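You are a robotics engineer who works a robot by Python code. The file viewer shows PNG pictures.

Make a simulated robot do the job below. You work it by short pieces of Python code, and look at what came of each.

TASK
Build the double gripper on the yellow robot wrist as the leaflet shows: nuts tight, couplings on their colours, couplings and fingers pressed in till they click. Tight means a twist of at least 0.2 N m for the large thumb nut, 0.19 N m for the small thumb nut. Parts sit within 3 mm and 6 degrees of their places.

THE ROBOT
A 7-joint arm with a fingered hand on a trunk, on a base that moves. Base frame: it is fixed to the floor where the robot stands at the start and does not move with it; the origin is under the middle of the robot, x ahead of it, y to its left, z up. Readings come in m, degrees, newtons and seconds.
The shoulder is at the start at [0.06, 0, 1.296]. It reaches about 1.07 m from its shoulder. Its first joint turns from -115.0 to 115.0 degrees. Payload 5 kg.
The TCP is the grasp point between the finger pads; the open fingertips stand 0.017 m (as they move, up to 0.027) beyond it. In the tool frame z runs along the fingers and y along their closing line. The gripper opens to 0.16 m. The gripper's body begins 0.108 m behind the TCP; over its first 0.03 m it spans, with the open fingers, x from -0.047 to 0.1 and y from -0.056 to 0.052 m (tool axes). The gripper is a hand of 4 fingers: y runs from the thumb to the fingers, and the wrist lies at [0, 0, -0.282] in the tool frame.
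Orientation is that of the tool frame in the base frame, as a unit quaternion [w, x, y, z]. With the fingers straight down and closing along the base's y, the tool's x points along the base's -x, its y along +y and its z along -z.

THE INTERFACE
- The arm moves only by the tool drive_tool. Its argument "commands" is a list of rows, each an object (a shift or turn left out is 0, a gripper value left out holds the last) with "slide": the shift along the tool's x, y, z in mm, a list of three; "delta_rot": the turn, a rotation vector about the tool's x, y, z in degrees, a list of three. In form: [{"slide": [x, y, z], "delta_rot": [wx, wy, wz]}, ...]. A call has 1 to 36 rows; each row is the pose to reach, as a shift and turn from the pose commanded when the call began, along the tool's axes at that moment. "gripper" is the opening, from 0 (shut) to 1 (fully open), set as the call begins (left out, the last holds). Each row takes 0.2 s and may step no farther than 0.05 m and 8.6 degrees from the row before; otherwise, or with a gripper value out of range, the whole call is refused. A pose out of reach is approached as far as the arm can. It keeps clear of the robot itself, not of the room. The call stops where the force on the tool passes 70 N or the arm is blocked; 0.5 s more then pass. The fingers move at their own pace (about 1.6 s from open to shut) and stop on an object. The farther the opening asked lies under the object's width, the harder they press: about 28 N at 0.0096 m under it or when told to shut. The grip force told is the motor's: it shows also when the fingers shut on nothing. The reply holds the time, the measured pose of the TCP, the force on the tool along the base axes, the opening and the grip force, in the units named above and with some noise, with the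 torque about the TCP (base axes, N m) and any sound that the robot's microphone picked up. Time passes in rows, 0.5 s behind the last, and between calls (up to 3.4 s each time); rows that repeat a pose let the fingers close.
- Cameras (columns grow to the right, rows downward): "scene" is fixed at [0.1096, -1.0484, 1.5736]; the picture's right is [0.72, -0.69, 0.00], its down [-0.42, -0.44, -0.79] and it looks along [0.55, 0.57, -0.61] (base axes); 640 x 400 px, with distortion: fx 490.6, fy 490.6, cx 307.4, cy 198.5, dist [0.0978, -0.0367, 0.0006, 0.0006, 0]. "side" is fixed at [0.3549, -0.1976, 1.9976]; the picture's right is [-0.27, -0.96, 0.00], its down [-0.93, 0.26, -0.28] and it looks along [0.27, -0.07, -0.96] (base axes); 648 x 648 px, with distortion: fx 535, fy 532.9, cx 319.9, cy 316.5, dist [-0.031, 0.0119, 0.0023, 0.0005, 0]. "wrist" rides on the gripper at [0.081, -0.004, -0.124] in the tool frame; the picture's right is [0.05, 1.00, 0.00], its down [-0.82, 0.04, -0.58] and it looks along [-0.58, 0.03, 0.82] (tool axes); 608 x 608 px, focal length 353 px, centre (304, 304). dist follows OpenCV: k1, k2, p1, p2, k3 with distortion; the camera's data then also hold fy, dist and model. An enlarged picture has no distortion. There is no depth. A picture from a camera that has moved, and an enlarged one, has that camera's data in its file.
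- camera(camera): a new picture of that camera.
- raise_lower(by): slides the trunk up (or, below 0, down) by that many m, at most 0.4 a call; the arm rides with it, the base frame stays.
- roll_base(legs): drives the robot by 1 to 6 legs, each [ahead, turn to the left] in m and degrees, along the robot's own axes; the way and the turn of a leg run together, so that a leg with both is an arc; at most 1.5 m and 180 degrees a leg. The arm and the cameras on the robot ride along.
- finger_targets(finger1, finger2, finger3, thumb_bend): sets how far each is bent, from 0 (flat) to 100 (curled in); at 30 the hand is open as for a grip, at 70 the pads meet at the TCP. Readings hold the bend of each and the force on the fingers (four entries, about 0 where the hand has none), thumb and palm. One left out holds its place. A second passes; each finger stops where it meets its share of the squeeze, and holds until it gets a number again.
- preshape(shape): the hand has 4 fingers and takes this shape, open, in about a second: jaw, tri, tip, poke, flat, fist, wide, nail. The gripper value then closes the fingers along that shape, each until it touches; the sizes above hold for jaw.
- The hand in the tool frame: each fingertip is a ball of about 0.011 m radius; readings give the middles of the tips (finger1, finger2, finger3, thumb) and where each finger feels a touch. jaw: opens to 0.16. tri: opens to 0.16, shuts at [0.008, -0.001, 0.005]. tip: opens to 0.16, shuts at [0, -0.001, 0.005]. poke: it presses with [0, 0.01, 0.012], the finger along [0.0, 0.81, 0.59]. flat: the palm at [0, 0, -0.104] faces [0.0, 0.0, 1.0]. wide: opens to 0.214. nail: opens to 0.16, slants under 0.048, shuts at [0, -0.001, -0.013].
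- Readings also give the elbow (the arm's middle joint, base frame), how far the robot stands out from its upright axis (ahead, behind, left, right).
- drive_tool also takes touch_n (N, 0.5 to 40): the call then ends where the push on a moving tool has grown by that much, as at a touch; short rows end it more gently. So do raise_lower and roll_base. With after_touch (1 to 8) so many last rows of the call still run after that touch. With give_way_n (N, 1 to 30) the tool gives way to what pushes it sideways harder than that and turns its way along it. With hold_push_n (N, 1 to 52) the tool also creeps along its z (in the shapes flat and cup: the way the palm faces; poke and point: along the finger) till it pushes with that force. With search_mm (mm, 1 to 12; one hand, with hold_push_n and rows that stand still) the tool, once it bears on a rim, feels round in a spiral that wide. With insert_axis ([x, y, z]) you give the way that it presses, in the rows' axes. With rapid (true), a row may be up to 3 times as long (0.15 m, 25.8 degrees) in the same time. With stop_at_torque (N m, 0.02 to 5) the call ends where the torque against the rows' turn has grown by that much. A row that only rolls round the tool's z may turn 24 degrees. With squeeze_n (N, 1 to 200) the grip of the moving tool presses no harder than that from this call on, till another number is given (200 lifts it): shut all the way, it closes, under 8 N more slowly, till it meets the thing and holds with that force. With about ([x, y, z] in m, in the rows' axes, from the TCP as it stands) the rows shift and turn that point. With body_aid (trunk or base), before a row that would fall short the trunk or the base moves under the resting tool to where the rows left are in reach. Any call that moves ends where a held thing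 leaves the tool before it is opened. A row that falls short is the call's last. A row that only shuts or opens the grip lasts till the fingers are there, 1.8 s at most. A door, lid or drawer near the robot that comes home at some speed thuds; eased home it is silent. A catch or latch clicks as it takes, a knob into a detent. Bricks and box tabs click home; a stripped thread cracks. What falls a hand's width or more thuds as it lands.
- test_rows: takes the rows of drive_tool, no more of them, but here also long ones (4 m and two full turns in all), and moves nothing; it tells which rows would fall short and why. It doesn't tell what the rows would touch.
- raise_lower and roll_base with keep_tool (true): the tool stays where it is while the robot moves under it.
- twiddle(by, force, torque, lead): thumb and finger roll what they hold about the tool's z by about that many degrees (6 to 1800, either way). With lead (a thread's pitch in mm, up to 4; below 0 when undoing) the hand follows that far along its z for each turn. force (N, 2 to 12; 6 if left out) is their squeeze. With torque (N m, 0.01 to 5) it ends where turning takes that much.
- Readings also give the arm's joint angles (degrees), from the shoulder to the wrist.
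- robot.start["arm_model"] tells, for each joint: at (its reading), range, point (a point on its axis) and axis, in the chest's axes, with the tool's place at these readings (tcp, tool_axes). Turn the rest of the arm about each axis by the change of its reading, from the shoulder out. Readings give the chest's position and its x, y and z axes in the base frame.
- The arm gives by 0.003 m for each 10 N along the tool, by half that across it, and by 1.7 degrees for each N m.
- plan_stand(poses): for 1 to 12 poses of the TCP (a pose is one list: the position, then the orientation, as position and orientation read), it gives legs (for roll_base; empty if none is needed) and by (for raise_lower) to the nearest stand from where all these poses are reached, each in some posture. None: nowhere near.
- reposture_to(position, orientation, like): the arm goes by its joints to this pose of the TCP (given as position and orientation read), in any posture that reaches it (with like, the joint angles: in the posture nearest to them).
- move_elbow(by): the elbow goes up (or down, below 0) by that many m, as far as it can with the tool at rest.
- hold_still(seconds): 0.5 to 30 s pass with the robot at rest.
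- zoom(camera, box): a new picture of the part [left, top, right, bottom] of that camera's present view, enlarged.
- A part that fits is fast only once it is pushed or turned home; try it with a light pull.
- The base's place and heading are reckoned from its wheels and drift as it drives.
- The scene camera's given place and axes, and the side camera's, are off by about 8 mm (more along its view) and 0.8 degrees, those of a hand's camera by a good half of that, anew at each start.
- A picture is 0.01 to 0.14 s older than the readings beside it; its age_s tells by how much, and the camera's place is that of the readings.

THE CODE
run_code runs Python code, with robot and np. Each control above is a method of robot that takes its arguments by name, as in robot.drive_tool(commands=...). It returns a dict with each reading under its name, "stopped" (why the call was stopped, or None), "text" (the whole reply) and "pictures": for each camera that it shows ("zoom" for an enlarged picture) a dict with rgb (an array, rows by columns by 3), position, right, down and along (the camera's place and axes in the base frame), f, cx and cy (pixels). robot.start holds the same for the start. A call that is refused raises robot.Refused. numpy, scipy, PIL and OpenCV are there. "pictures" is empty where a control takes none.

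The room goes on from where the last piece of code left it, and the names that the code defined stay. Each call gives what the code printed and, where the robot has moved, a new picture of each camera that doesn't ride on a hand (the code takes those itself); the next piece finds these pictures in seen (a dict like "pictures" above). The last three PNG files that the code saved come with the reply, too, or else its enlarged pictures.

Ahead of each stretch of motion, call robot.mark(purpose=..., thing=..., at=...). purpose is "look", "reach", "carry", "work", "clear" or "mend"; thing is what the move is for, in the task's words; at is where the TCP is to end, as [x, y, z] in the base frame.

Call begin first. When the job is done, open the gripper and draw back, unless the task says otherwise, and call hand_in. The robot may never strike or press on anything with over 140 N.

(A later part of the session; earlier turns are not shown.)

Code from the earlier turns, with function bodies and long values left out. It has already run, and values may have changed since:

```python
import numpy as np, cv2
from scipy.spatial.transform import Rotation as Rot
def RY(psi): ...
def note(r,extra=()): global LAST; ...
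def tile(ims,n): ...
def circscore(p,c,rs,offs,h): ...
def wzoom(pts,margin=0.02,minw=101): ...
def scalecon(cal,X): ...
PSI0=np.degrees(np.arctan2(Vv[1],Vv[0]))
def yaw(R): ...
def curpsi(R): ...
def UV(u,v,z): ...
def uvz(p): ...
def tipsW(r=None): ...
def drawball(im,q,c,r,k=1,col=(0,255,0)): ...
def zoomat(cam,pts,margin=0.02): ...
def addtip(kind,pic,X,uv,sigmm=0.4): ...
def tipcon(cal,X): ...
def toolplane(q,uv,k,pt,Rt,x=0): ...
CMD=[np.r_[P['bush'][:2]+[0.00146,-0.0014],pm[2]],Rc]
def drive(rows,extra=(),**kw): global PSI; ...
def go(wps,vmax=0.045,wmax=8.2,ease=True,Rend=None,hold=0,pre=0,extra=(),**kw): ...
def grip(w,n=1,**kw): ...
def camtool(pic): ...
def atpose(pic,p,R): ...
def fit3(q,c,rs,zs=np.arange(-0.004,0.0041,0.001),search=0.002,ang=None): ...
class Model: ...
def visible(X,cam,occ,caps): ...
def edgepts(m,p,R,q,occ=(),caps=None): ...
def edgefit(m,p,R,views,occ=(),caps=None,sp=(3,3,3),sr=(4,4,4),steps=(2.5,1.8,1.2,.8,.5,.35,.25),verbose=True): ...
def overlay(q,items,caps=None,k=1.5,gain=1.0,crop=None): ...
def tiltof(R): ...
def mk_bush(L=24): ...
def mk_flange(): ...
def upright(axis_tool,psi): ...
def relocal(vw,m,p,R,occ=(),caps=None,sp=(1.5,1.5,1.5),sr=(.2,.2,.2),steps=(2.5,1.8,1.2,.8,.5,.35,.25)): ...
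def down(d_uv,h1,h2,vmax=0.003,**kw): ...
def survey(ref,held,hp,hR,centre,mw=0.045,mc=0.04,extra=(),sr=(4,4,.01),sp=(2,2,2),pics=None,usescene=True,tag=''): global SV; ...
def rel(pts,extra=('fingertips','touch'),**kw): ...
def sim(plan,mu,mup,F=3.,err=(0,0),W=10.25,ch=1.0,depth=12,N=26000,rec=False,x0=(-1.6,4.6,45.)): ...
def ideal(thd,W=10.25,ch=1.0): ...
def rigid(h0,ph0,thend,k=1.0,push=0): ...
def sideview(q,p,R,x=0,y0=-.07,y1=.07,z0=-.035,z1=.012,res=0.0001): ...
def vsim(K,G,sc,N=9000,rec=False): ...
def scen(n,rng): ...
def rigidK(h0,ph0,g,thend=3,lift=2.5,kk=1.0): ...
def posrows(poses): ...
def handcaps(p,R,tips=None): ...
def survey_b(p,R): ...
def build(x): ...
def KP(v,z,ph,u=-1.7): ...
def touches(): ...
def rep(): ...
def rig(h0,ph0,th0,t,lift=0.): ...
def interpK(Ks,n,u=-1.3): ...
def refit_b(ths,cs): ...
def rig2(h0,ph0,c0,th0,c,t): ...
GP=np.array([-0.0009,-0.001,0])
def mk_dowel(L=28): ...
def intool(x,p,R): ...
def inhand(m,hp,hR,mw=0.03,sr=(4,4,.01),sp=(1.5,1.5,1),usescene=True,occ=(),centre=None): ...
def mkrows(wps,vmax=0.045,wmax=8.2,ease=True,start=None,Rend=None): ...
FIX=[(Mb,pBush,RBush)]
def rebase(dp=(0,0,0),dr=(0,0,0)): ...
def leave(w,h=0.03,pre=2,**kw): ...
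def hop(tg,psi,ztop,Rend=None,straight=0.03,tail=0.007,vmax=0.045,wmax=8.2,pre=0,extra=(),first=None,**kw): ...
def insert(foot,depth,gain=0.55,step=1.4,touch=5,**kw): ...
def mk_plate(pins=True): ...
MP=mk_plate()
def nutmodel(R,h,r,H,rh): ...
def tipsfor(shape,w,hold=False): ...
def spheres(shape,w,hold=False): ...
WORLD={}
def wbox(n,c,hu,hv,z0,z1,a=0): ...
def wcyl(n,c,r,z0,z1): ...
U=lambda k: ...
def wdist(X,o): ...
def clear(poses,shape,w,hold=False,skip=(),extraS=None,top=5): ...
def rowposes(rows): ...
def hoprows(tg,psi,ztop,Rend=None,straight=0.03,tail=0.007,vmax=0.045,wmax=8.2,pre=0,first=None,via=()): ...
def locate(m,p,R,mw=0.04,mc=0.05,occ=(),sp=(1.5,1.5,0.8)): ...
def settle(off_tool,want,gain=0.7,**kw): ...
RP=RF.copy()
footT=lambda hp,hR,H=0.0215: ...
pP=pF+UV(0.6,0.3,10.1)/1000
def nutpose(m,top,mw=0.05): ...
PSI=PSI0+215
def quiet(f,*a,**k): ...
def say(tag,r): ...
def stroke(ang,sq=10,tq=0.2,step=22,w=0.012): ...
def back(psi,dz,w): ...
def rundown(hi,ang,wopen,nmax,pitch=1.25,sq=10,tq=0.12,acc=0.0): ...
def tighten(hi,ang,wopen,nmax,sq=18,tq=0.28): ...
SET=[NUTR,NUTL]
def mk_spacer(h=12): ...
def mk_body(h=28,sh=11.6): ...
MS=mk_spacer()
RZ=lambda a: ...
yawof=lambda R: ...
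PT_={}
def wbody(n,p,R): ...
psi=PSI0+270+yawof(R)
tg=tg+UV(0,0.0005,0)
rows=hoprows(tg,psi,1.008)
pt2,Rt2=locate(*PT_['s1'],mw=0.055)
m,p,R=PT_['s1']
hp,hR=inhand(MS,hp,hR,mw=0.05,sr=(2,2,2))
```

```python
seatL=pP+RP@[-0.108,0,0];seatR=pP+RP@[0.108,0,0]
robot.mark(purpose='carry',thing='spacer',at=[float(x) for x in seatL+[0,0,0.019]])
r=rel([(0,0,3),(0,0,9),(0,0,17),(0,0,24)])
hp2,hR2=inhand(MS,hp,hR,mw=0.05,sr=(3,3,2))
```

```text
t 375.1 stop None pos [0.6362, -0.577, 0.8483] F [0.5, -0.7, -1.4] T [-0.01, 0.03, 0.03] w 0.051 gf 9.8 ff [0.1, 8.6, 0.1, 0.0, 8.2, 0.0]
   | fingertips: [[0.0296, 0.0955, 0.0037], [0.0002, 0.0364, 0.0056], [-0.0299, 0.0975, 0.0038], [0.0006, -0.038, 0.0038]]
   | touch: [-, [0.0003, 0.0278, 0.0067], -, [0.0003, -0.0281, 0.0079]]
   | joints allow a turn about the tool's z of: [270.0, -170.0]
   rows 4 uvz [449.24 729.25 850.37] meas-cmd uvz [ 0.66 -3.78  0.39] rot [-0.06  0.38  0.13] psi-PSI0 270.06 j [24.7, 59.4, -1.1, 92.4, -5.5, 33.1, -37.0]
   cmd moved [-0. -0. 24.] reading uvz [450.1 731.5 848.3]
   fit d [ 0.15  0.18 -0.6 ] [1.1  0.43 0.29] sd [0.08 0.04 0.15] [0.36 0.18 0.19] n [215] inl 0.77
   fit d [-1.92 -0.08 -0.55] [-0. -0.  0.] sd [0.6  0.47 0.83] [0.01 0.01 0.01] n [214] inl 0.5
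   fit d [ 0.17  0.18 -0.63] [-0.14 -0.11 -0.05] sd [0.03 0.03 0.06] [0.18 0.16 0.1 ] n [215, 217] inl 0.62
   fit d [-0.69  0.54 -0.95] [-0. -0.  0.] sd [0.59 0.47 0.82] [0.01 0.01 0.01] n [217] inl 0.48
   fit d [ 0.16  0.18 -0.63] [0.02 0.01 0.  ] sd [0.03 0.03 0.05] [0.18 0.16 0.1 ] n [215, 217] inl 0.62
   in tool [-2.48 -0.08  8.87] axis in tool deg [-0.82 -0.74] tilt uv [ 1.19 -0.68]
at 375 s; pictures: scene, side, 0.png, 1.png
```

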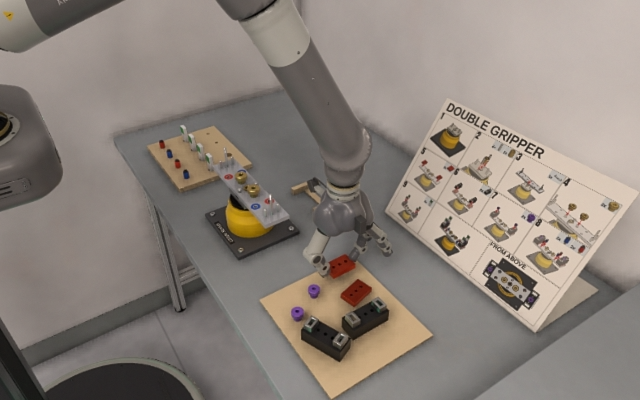

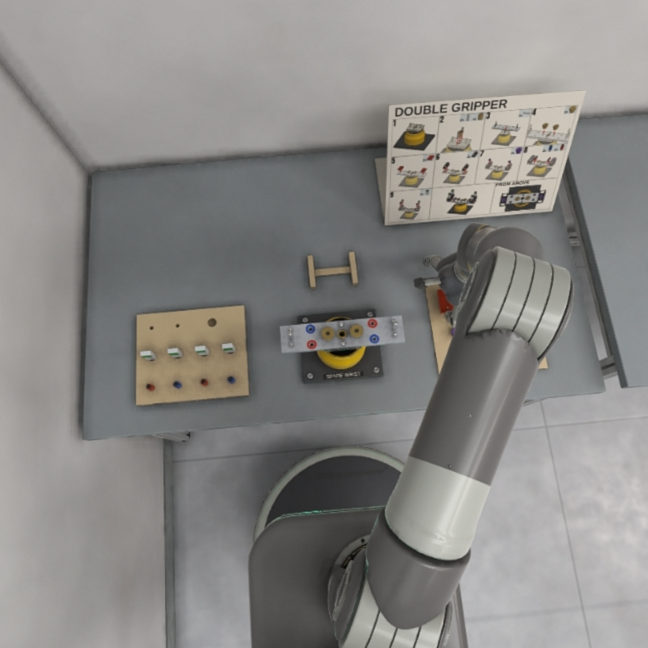

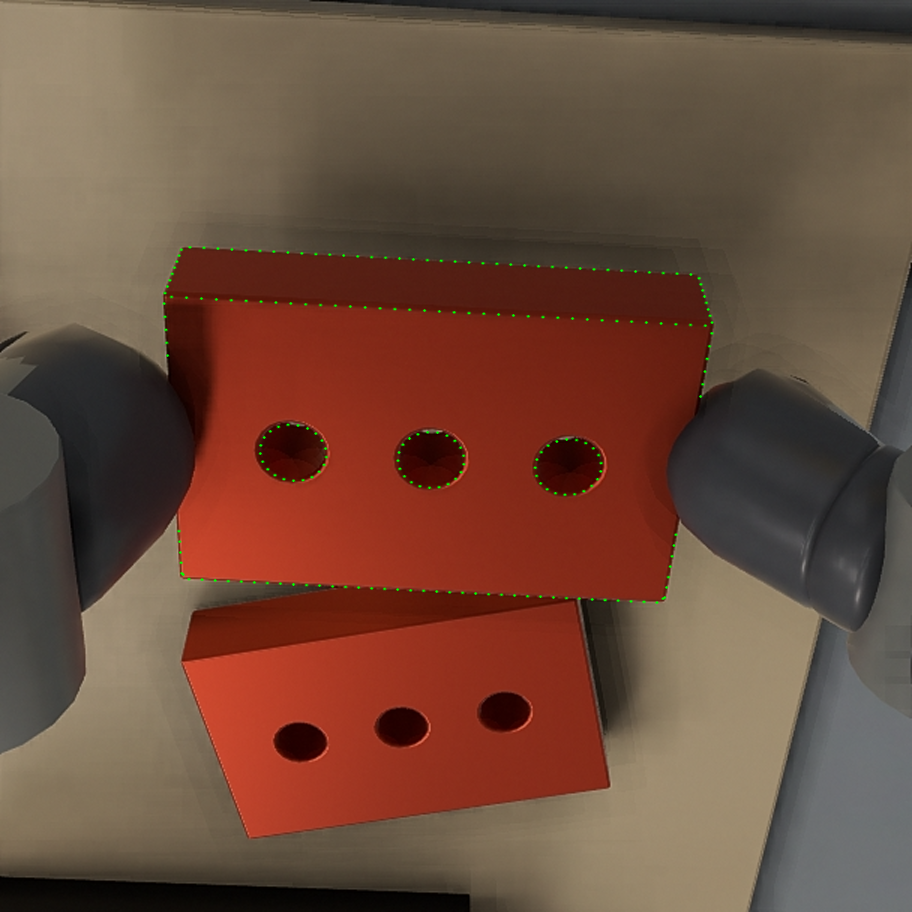

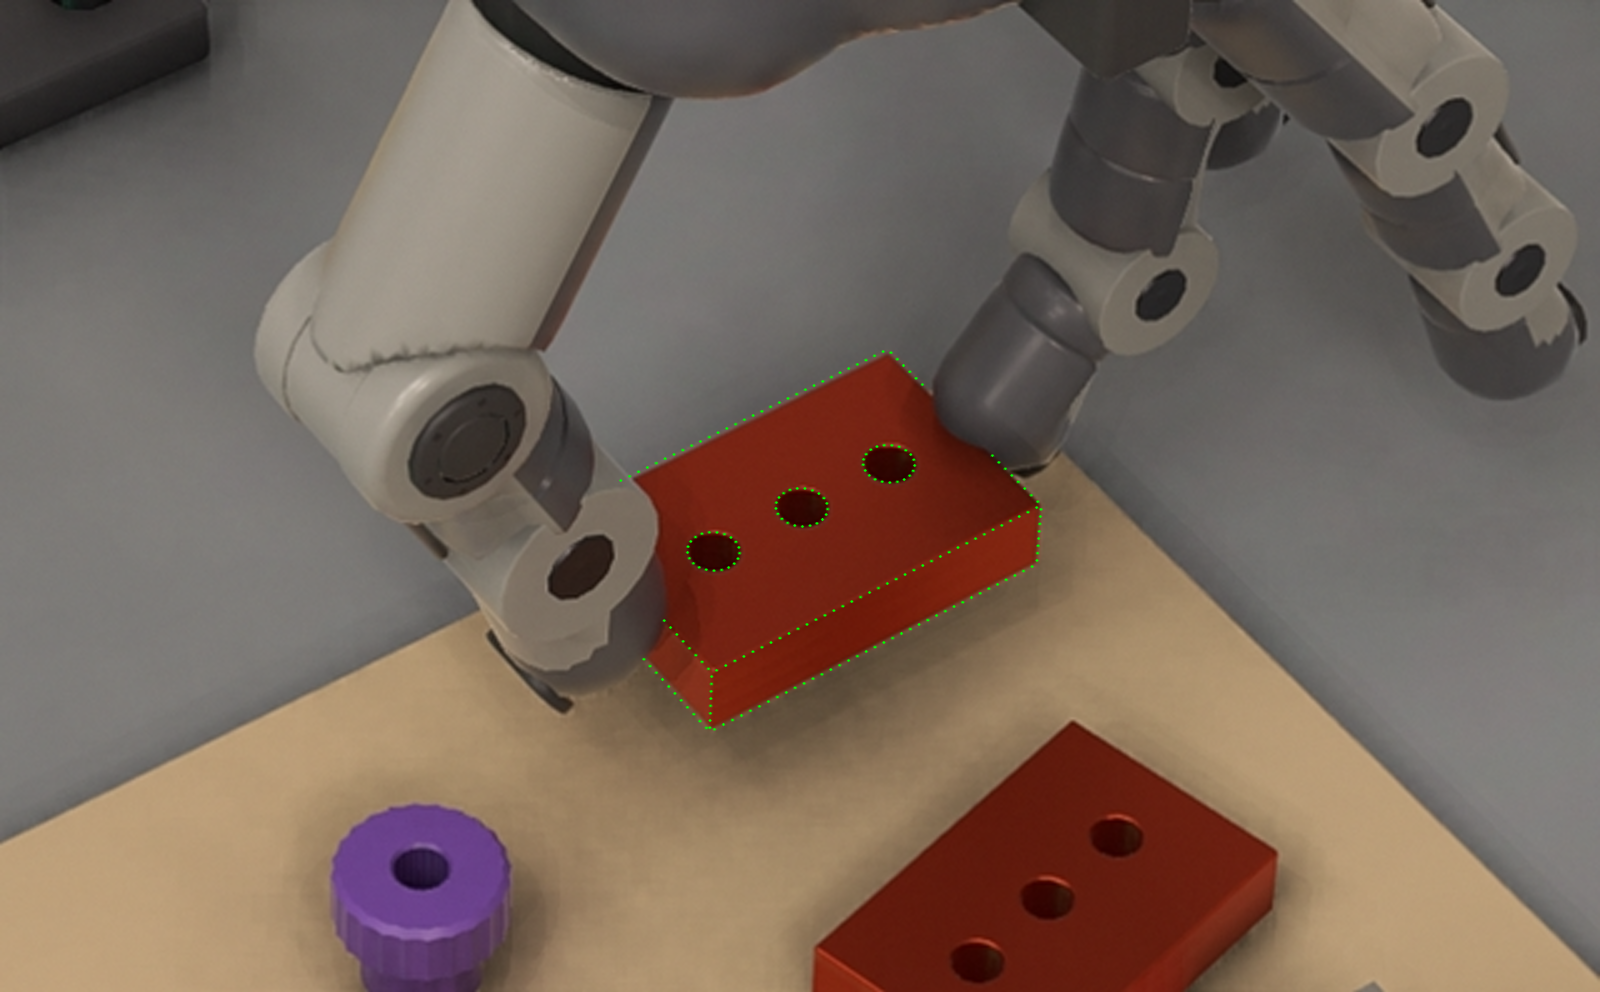

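```python
note(robot.hold_still(seconds=3),('fingertips','touch'))
hp3,hR3=inhand(MS,hp2,hR2,mw=0.05,sr=(3,3,2),usescene=False)
```

```text
t 378.1 stop None pos [0.6364, -0.5772, 0.8482] F [-0.4, 0.6, -0.8] T [0.0, -0.05, -0.01] w 0.051 gf 9.9 ff [0.0, 8.6, 0.1, 0.0, 8.3, 0.1]
   | mean force: [0.03, 0.1, -0.6]
   | fingertips: [[0.0304, 0.095, 0.0044], [0.0002, 0.0364, 0.0056], [-0.0301, 0.0965, 0.0049], [0.0006, -0.038, 0.0038]]
   | touch: [-, [0.0, 0.0283, 0.0069], -, [-0.0005, -0.0276, 0.0071]]
   fit d [-0.   -0.01  0.01] [0.15 0.1  0.05] sd [0.08 0.04 0.15] [0.36 0.18 0.19] n [215] inl 0.77
   in tool [-2.48 -0.09  8.86] axis in tool deg [-0.92 -0.88] tilt uv [ 1.3  -0.82]
at 378 s; pictures: scene, side, 0.png, 1.png
```

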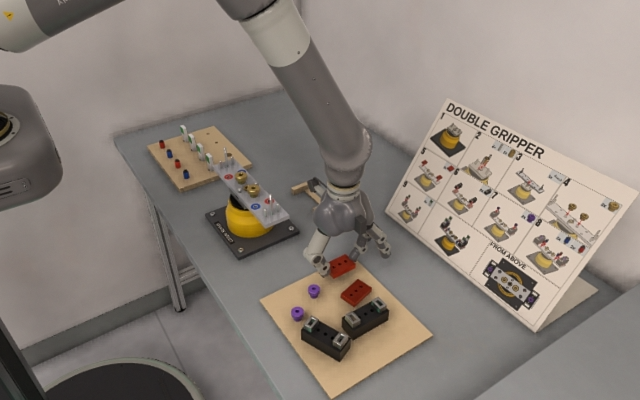

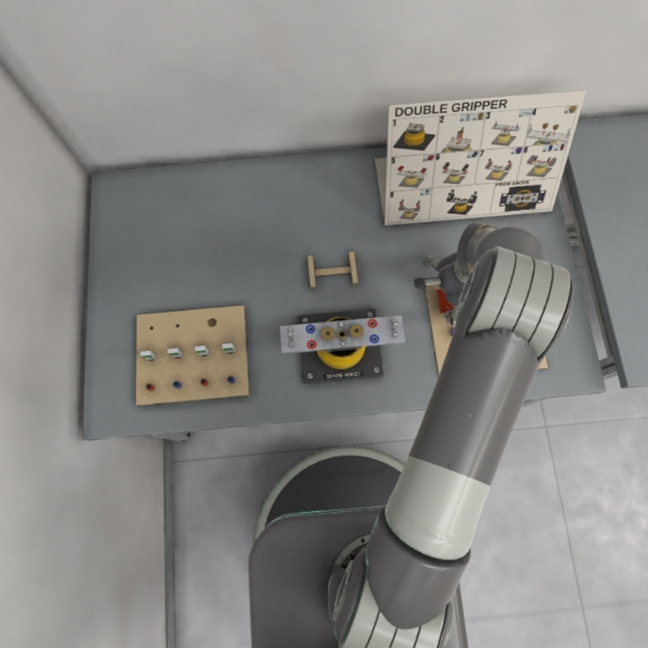

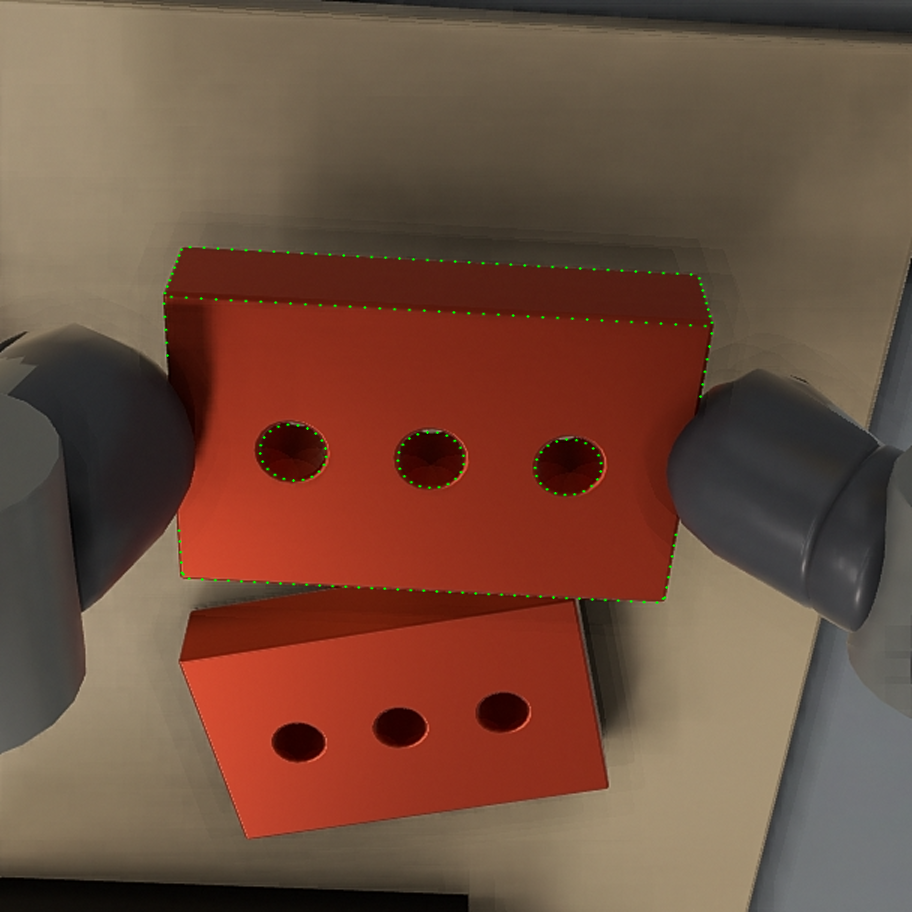

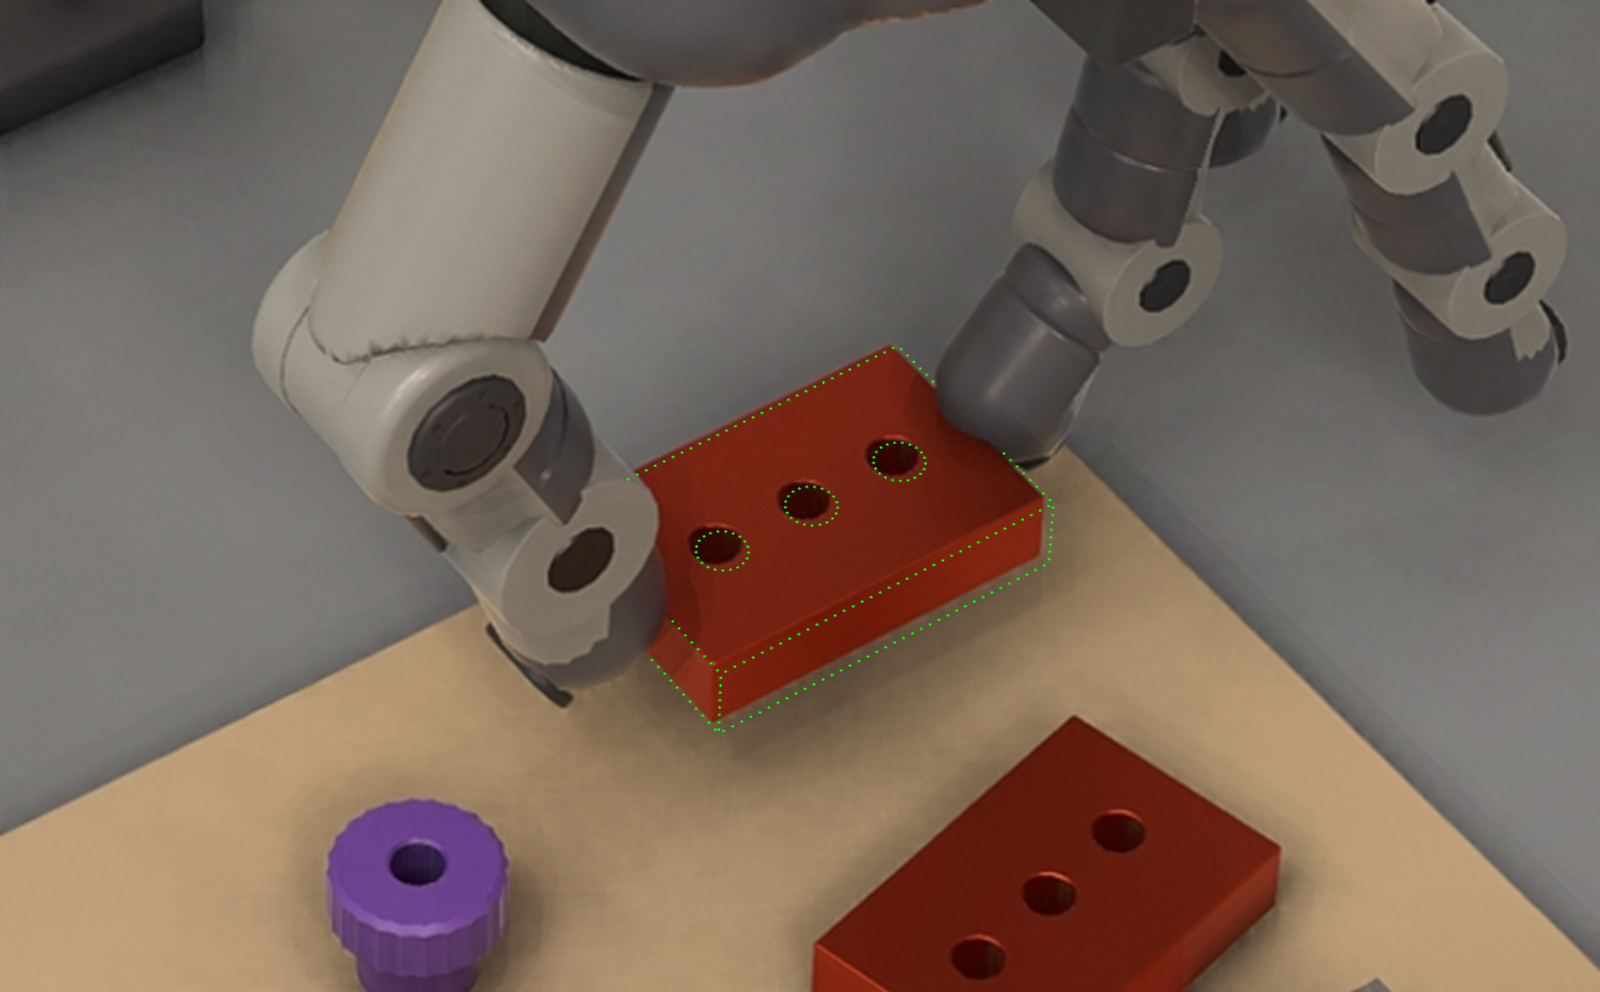

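```python
hp=np.array([-1.75,-0.1,7.7])/1000;hR=hR2
def SSph(hx,hy,z0,z1,r=4):
    return np.array([[x,y,z,r] for x in np.linspace(-hx+r,hx-r,3) for y in np.linspace(-hy+r,hy-r,5) for z in(z0+r,z1-r)],float)
Rt=RP@hR.T;psi=PSI0+270
tg=seatR+[0,0,0.0525+0.004+0.012]-Rt@hp
robot.mark(purpose='carry',thing='spacer',at=[float(x) for x in seatR+[0,0,0.012]-Rt@hp])
WORLD.pop('s1')
rows=hoprows(tg,psi,1.022,Rend=Rt,vmax=0.04)
print(len(rows),clear(rowposes(rows)[3:],'tip',0.056,True,extraS=SSph(18,28,8,20)))
r=drive(rows,('fingertips','touch'))
pt,Rt2,ph,Rh=survey((MP,pP,RP),MS,hp,hR,seatR+[0,0,0.045],mw=0.055,mc=0.06,extra=FIX+SET,sr=(2,2,2))
def footrep(ph,Rh,H,seat,h0):
    f=uvz(ph-Rh[:,2]*H-seat)*1000-[0,0,h0];print('foot',f.round(2),'tilt',tiltof(Rh),'yaw',round(yawof(Rh)-yawof(RP),2));return f
ft=footrep(ph,Rh,0.012,seatR,52.4)
```

```text
14 [('endstud+1', (3.9, 'held', 39)), ('n1', (28.4, 'th0', 0)), ('s2', (35.5, 'held', 0)), ('pin+1+1', (35.7, 'held', 39)), ('pin+1-1', (36.0, 'held', 39))]
t 381.4 stop None pos [0.5871, -0.4214, 0.9864] F [0.3, -0.8, -1.5] T [-0.01, 0.01, 0.01] w 0.0506 gf 10.0 ff [0.1, 8.6, 0.0, 0.1, 8.0, 0.1]
   | fingertips: [[0.0302, 0.0952, 0.0053], [0.0002, 0.0364, 0.0056], [-0.0301, 0.0965, 0.0049], [0.0006, -0.038, 0.0038]]
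   | touch: [-, [-0.0003, 0.0274, 0.0066], -, [0.0003, -0.0285, 0.0078]]
   | joints allow a turn about the tool's z of: [290.0, -190.0]
   rows 14 uvz [306.43 655.11 986.61] meas-cmd uvz [ 0.56 -1.41  0.22] rot [-0.17  0.28  0.01] psi-PSI0 270.03 j [10.4, 32.5, -2.6, 120.5, -6.7, 32.2, -22.9]
   fit d [-0.42  0.71 -0.82] [-0.11  0.03  0.12] sd [0.09 0.12 0.41] [0.15 0.19 0.07] n [253] inl 0.92
   tool - cmd [ 0.54 -2.04  1.27] - reading [ 0.22 -0.13  1.26] rot [-0.05  0.26 -0.11]
   fit d [ 0.35 -0.03 -0.6 ] [ 0.13 -0.3  -0.05] sd [0.03 0.04 0.05] [0.17 0.19 0.1 ] n [215, 218] inl 0.55
   in tool [-2.09 -0.12  8.31] tilt uv [-0.04 -0.07] yaw -0.18
foot [ 0.86 -2.07  4.76] tilt [-0.04 -0.07] yaw -0.15
at 381 s; pictures: scene, side, 0.png, 1.png
```

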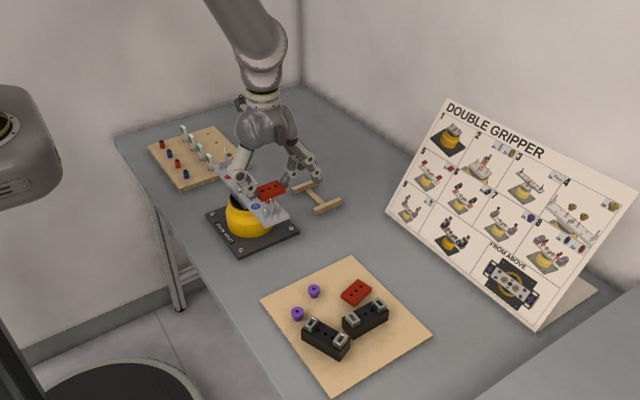

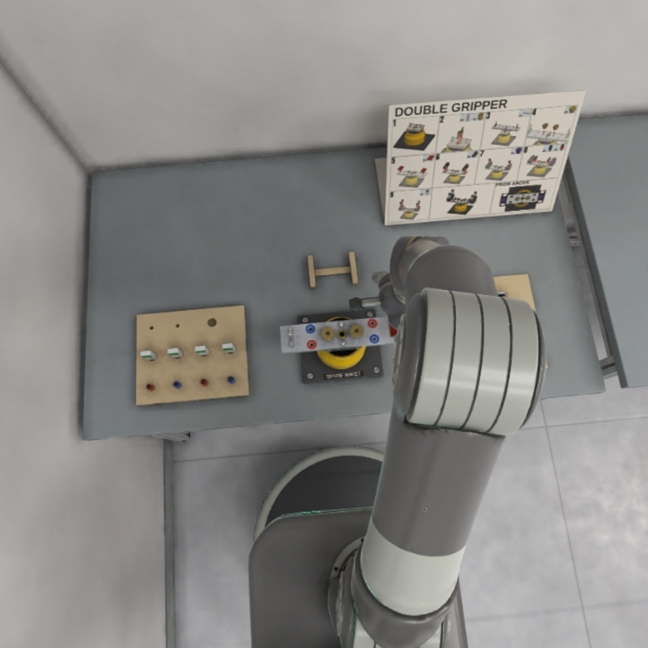

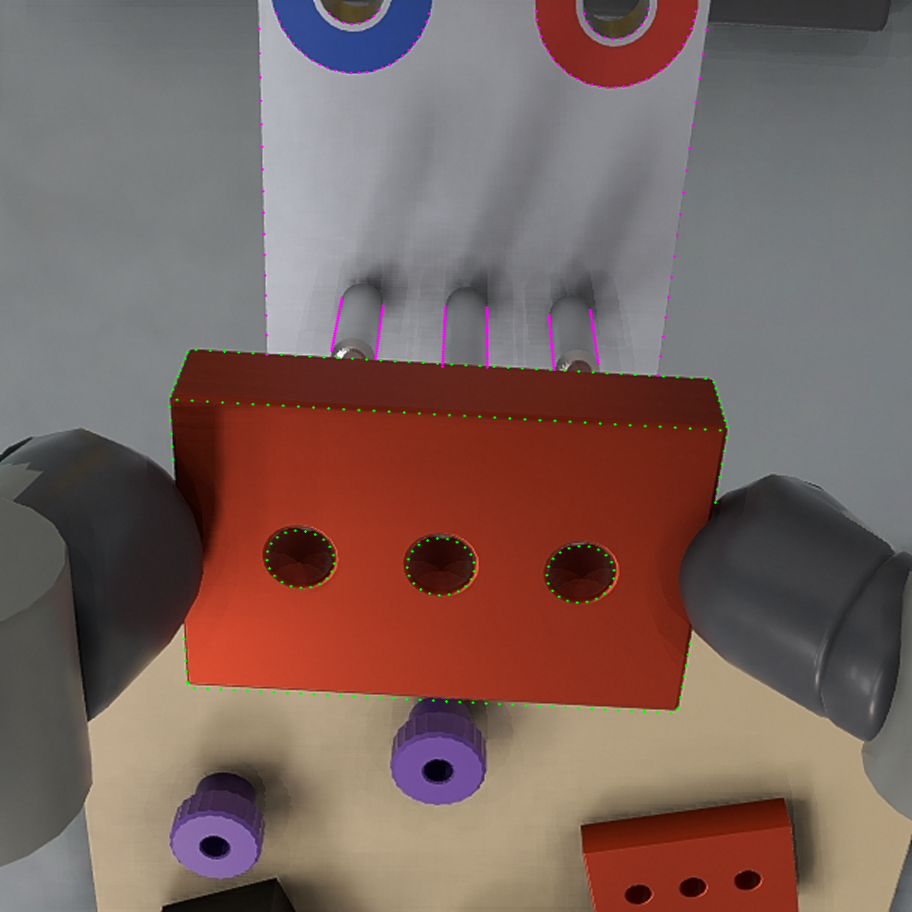

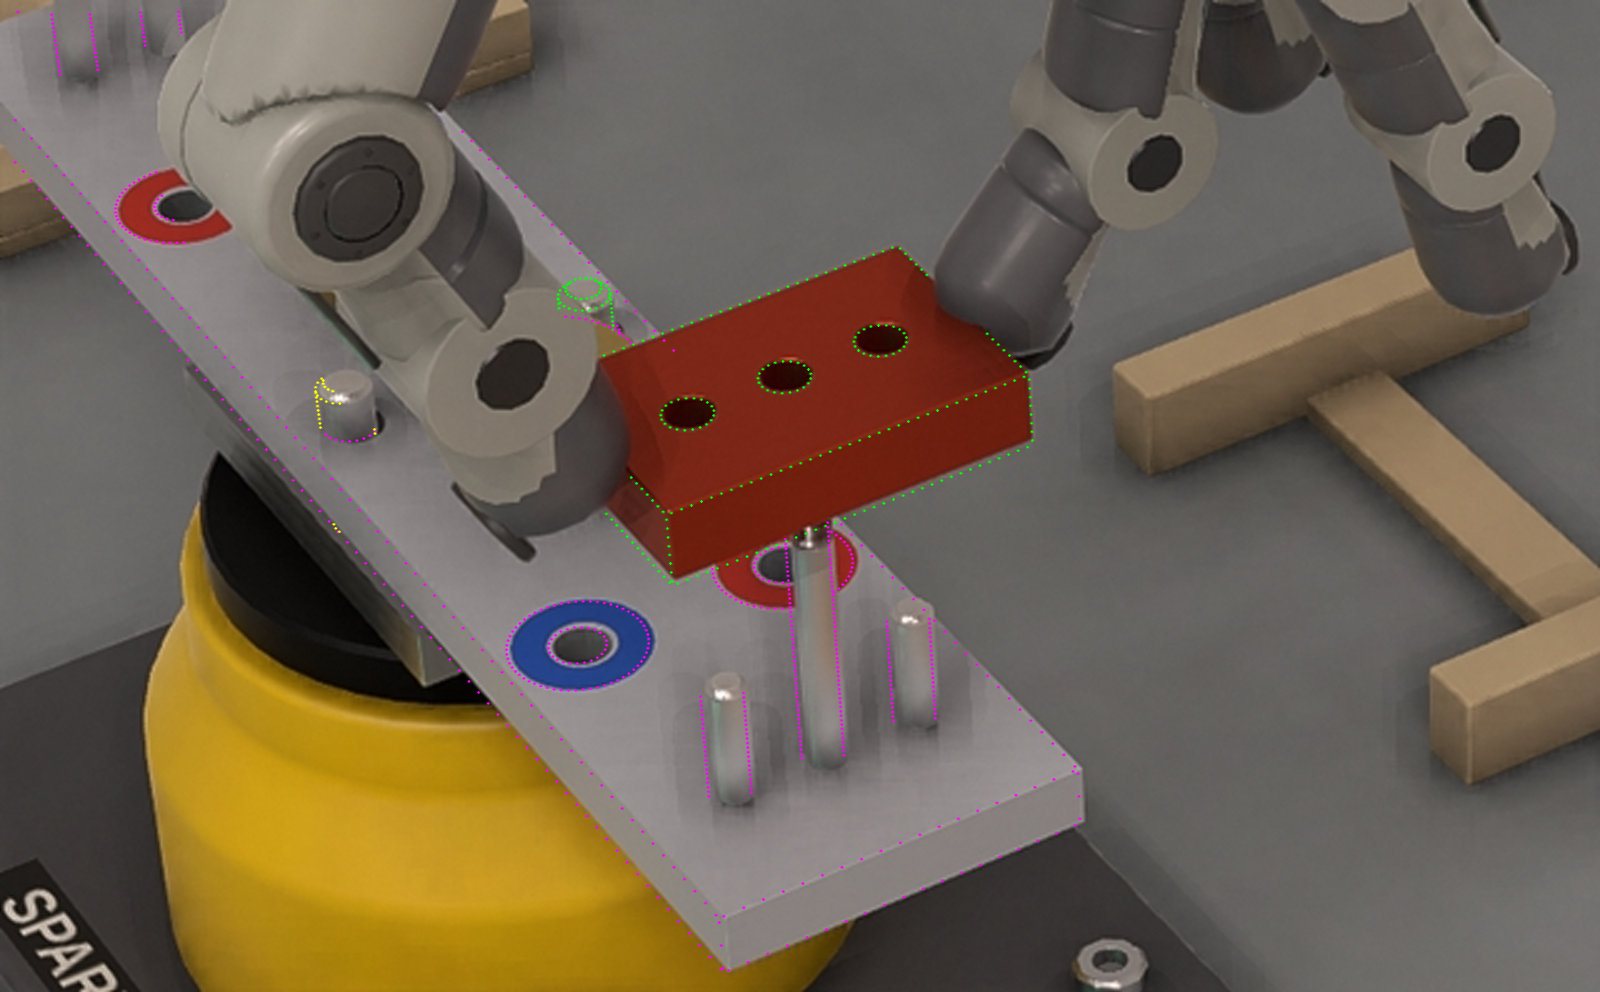

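```python
r=rel([(-0.3,0.9,-1),(-0.5,1.6,-2.2),(-0.5,1.6,-3)])
pt,Rt2,ph,Rh=survey((MP,pP,RP),MS,hp,hR,seatR+[0,0,0.045],mw=0.055,mc=0.06,extra=FIX+SET,sr=(2,2,2))
ft=footrep(ph,Rh,0.012,seatR,52.4)
```

```text
t 382.3 stop None pos [0.5879, -0.4207, 0.9821] F [0.3, 0.1, -0.9] T [0.0, 0.03, -0.02] w 0.0506 gf 10.2 ff [0.1, 8.6, 0.0, 0.0, 7.8, 0.1]
   | fingertips: [[0.0302, 0.0952, 0.0053], [0.0002, 0.0364, 0.0056], [-0.0301, 0.0965, 0.0049], [0.0006, -0.038, 0.0038]]
   | touch: [-, [-0.0004, 0.028, 0.0069], -, [-0.0004, -0.0282, 0.0076]]
   | joints allow a turn about the tool's z of: [280.0, -190.0]
   rows 3 uvz [306.28 655.98 982.59] meas-cmd uvz [ 0.92 -2.14 -0.8 ] rot [-0.14  0.23 -0.02] psi-PSI0 270.0 j [10.3, 33.0, -2.6, 120.3, -6.5, 31.8, -22.7]
   cmd moved [-0.5  1.6 -3. ] reading uvz [305.4 655.3 982.1]
   fit d [-0.19  1.07 -0.54] [-0.04  0.02  0.11] sd [0.09 0.12 0.4 ] [0.17 0.19 0.07] n [226] inl 0.92
   tool - cmd [ 0.16 -2.75  0.33] - reading [0.18 0.1  1.62] rot [-0.1   0.21 -0.13]
   fit d [ 0.33  0.06 -0.56] [ 0.2  -0.15 -0.07] sd [0.03 0.04 0.05] [0.19 0.19 0.11] n [215, 217] inl 0.47
   in tool [-2.07 -0.03  8.27] tilt uv [ 0.06 -0.1 ] yaw -0.22
foot [-0.06 -1.09  0.86] tilt [ 0.06 -0.1 ] yaw -0.2
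at 382 s; pictures: scene, side, 0.png, 1.png
```

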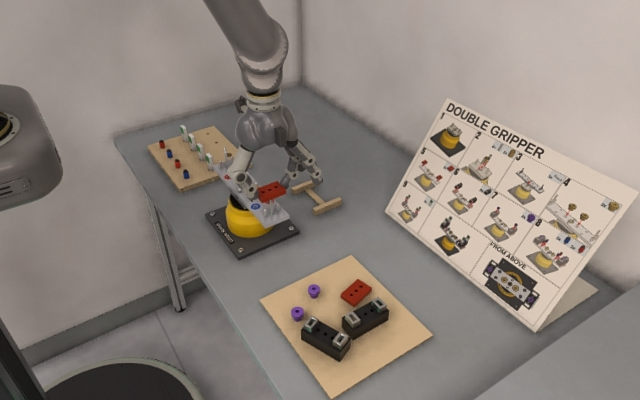

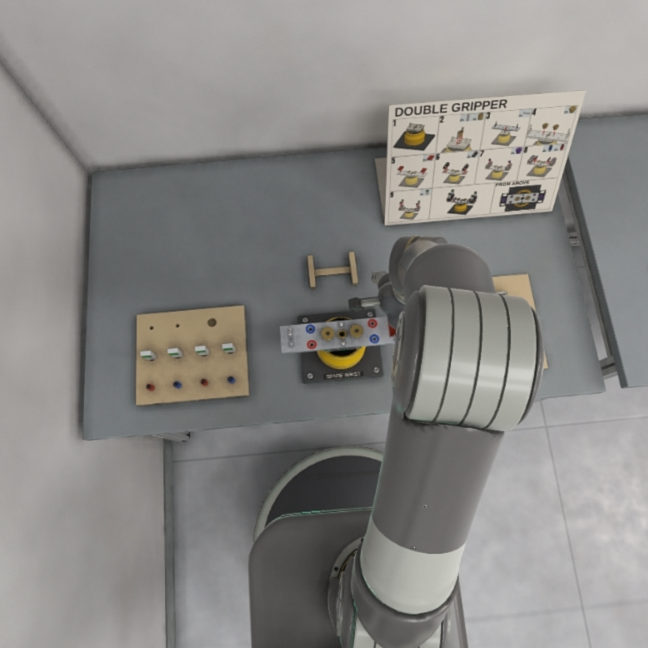

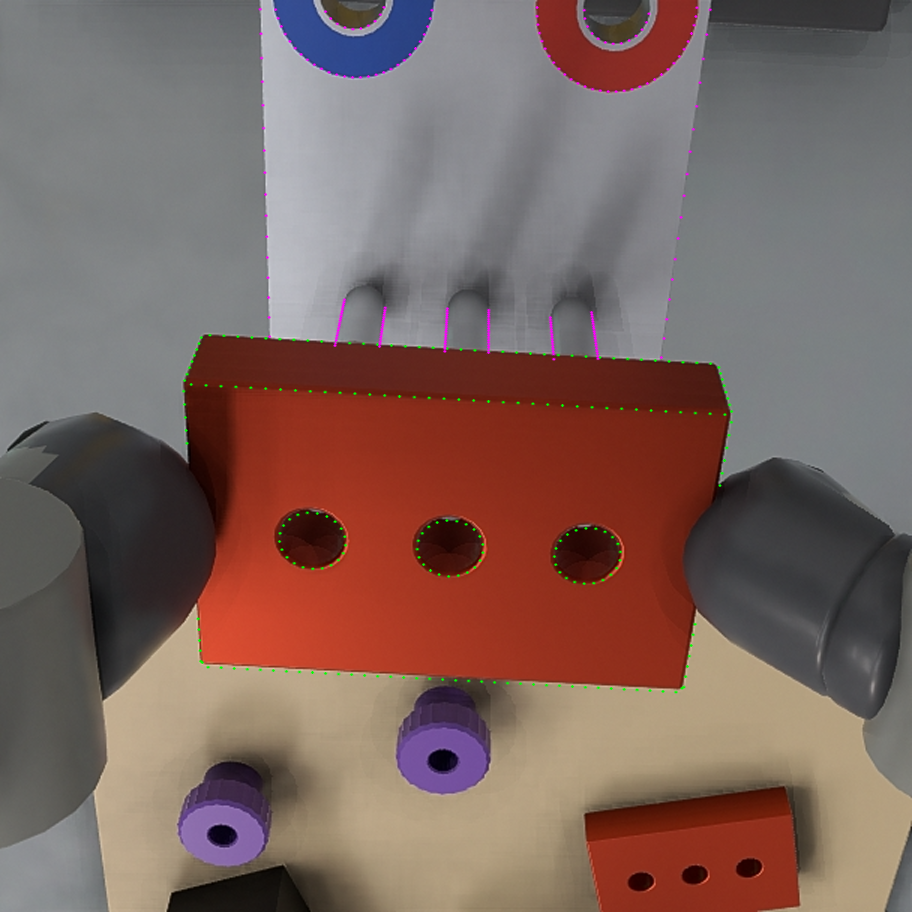

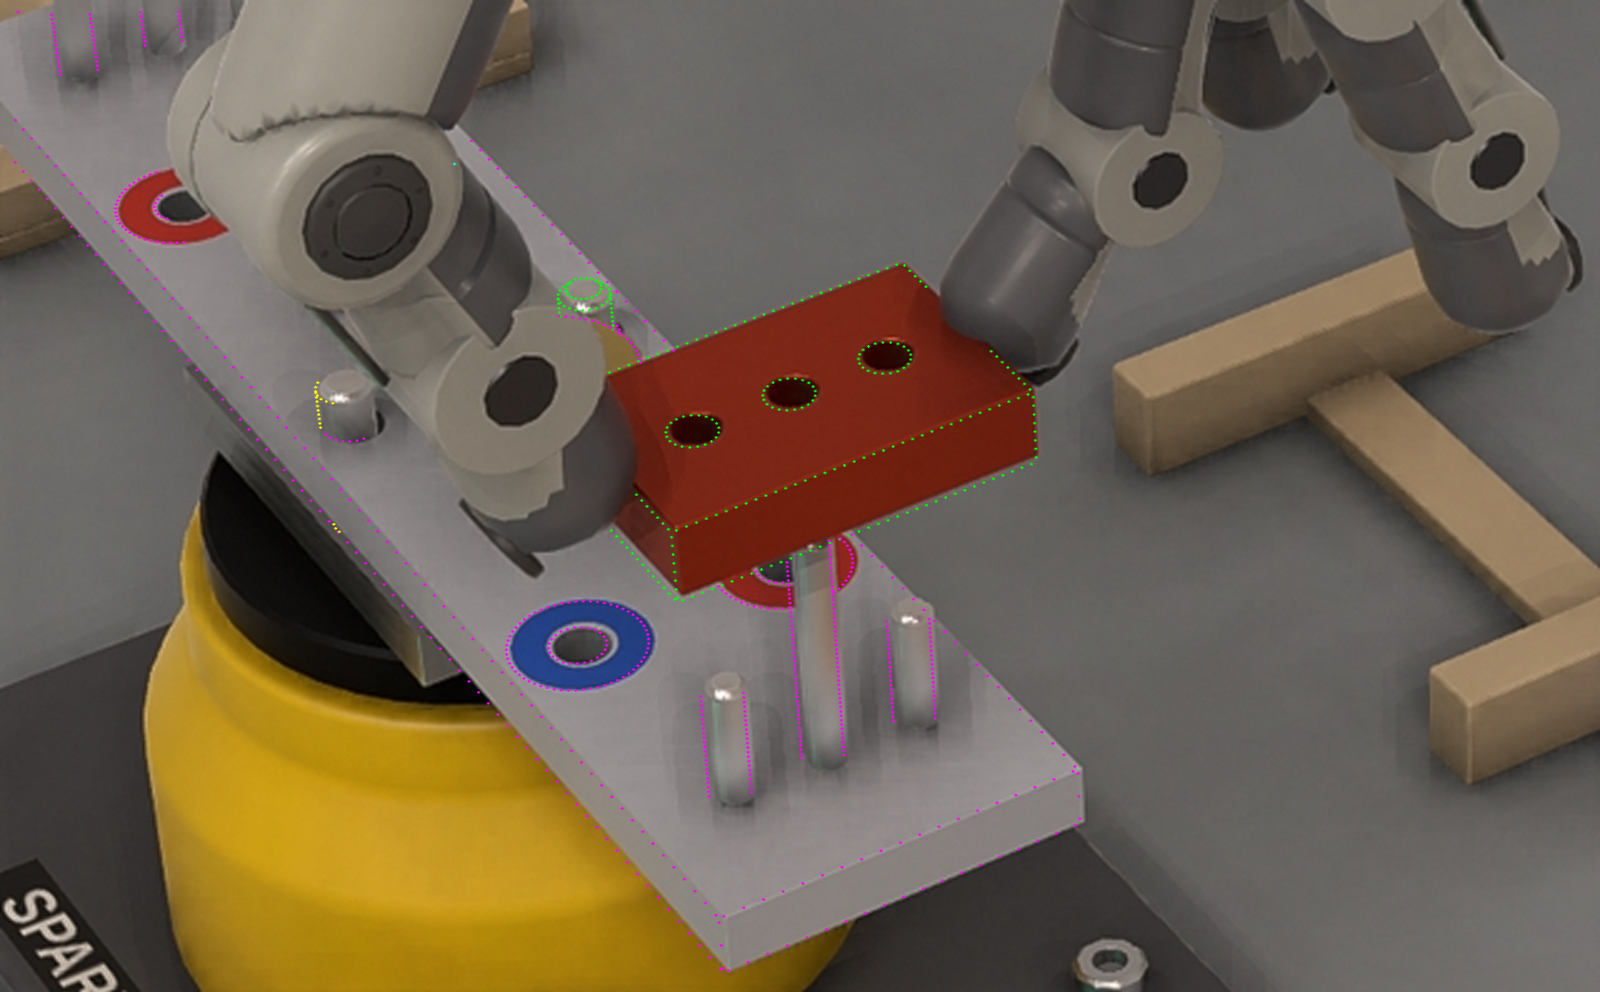

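```python
def slide_down(du,dv,zs,**kw):
    pts=[(du,dv,-0.15*zs[0])]+[(du,dv,-z) for z in zs];return rel(pts,**kw)
zs=[0.9,2,3.4,5.5,9,13.5,18,22.5,27,30.5,32.5,34.3,36.5,40,44,48,50.8,52.3,53.5,54.6]
r=slide_down(0.05,0.9,zs,touch_n=5)
pt,Rt2,ph,Rh=survey((MP,pP,RP),MS,hp,hR,seatR+[0,0,0.012],mw=0.055,mc=0.06,extra=FIX+SET,sr=(2,2,2))
ft=footrep(ph,Rh,0.012,seatR,0)
```

```text
t 384.1 stop stopped in row 6: the force on the tool changed by as much as was asked; the commanded pose now lies on the row's line, as far along as the tool got pos [0.5922, -0.4247, 0.9778] F [8.4, -0.9, -0.2] T [0.0, 0.0, -0.01] w 0.0382 gf 10.0 ff [0.0, 8.0, 0.0, 0.0, 0.8, 0.1]
   | fingertips: [[0.0302, 0.0952, 0.0053], [0.0, 0.0296, 0.0054], [-0.0299, 0.0933, 0.0055], [0.0, -0.0245, 0.0022]]
   | touch: [-, [0.0001, 0.0227, 0.0071], -, [0.0029, -0.0266, 0.0168]]
   | joints allow a turn about the tool's z of: [280.0, -190.0]
   | stopped in row 6: the force on the tool changed by as much as was asked; the commanded pose now lies on the row's line, as far along as the tool got
   rows 21 uvz [307.48 660.02 978.19] meas-cmd uvz [2.06 1.   0.01] rot [0.14 0.24 0.09] psi-PSI0 270.1 j [10.5, 33.7, -2.5, 119.9, -6.3, 31.0, -22.7]
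   cmd moved [ 0.05  0.9  -5.21] reading uvz [308.5 660.2 977.8]
   fit d [-0.13 -0.45 -0.35] [-0.   -0.    0.14] sd [0.07 0.1  0.34] [0.19 0.19 0.07] n [269] inl 0.57
   tool - cmd [1.68 0.78 0.55] - reading [-1.39 -0.43  0.94] rot [ 0.15  0.24 -0.06]
   fit d [ 1.27 -1.2  -2.65] [ 4.8  -0.98  4.12] sd [0.06 0.1  0.07] [0.25 0.3  0.17] n [175, 196] inl 0.3
   in tool [-2.98 -1.26 10.39] tilt uv [-0.57 -4.97] yaw 3.99
foot [ 2.57  3.15 46.22] tilt [-0.57 -4.97] yaw 4.02
at 384 s; pictures: scene, side, 0.png, 1.png
```

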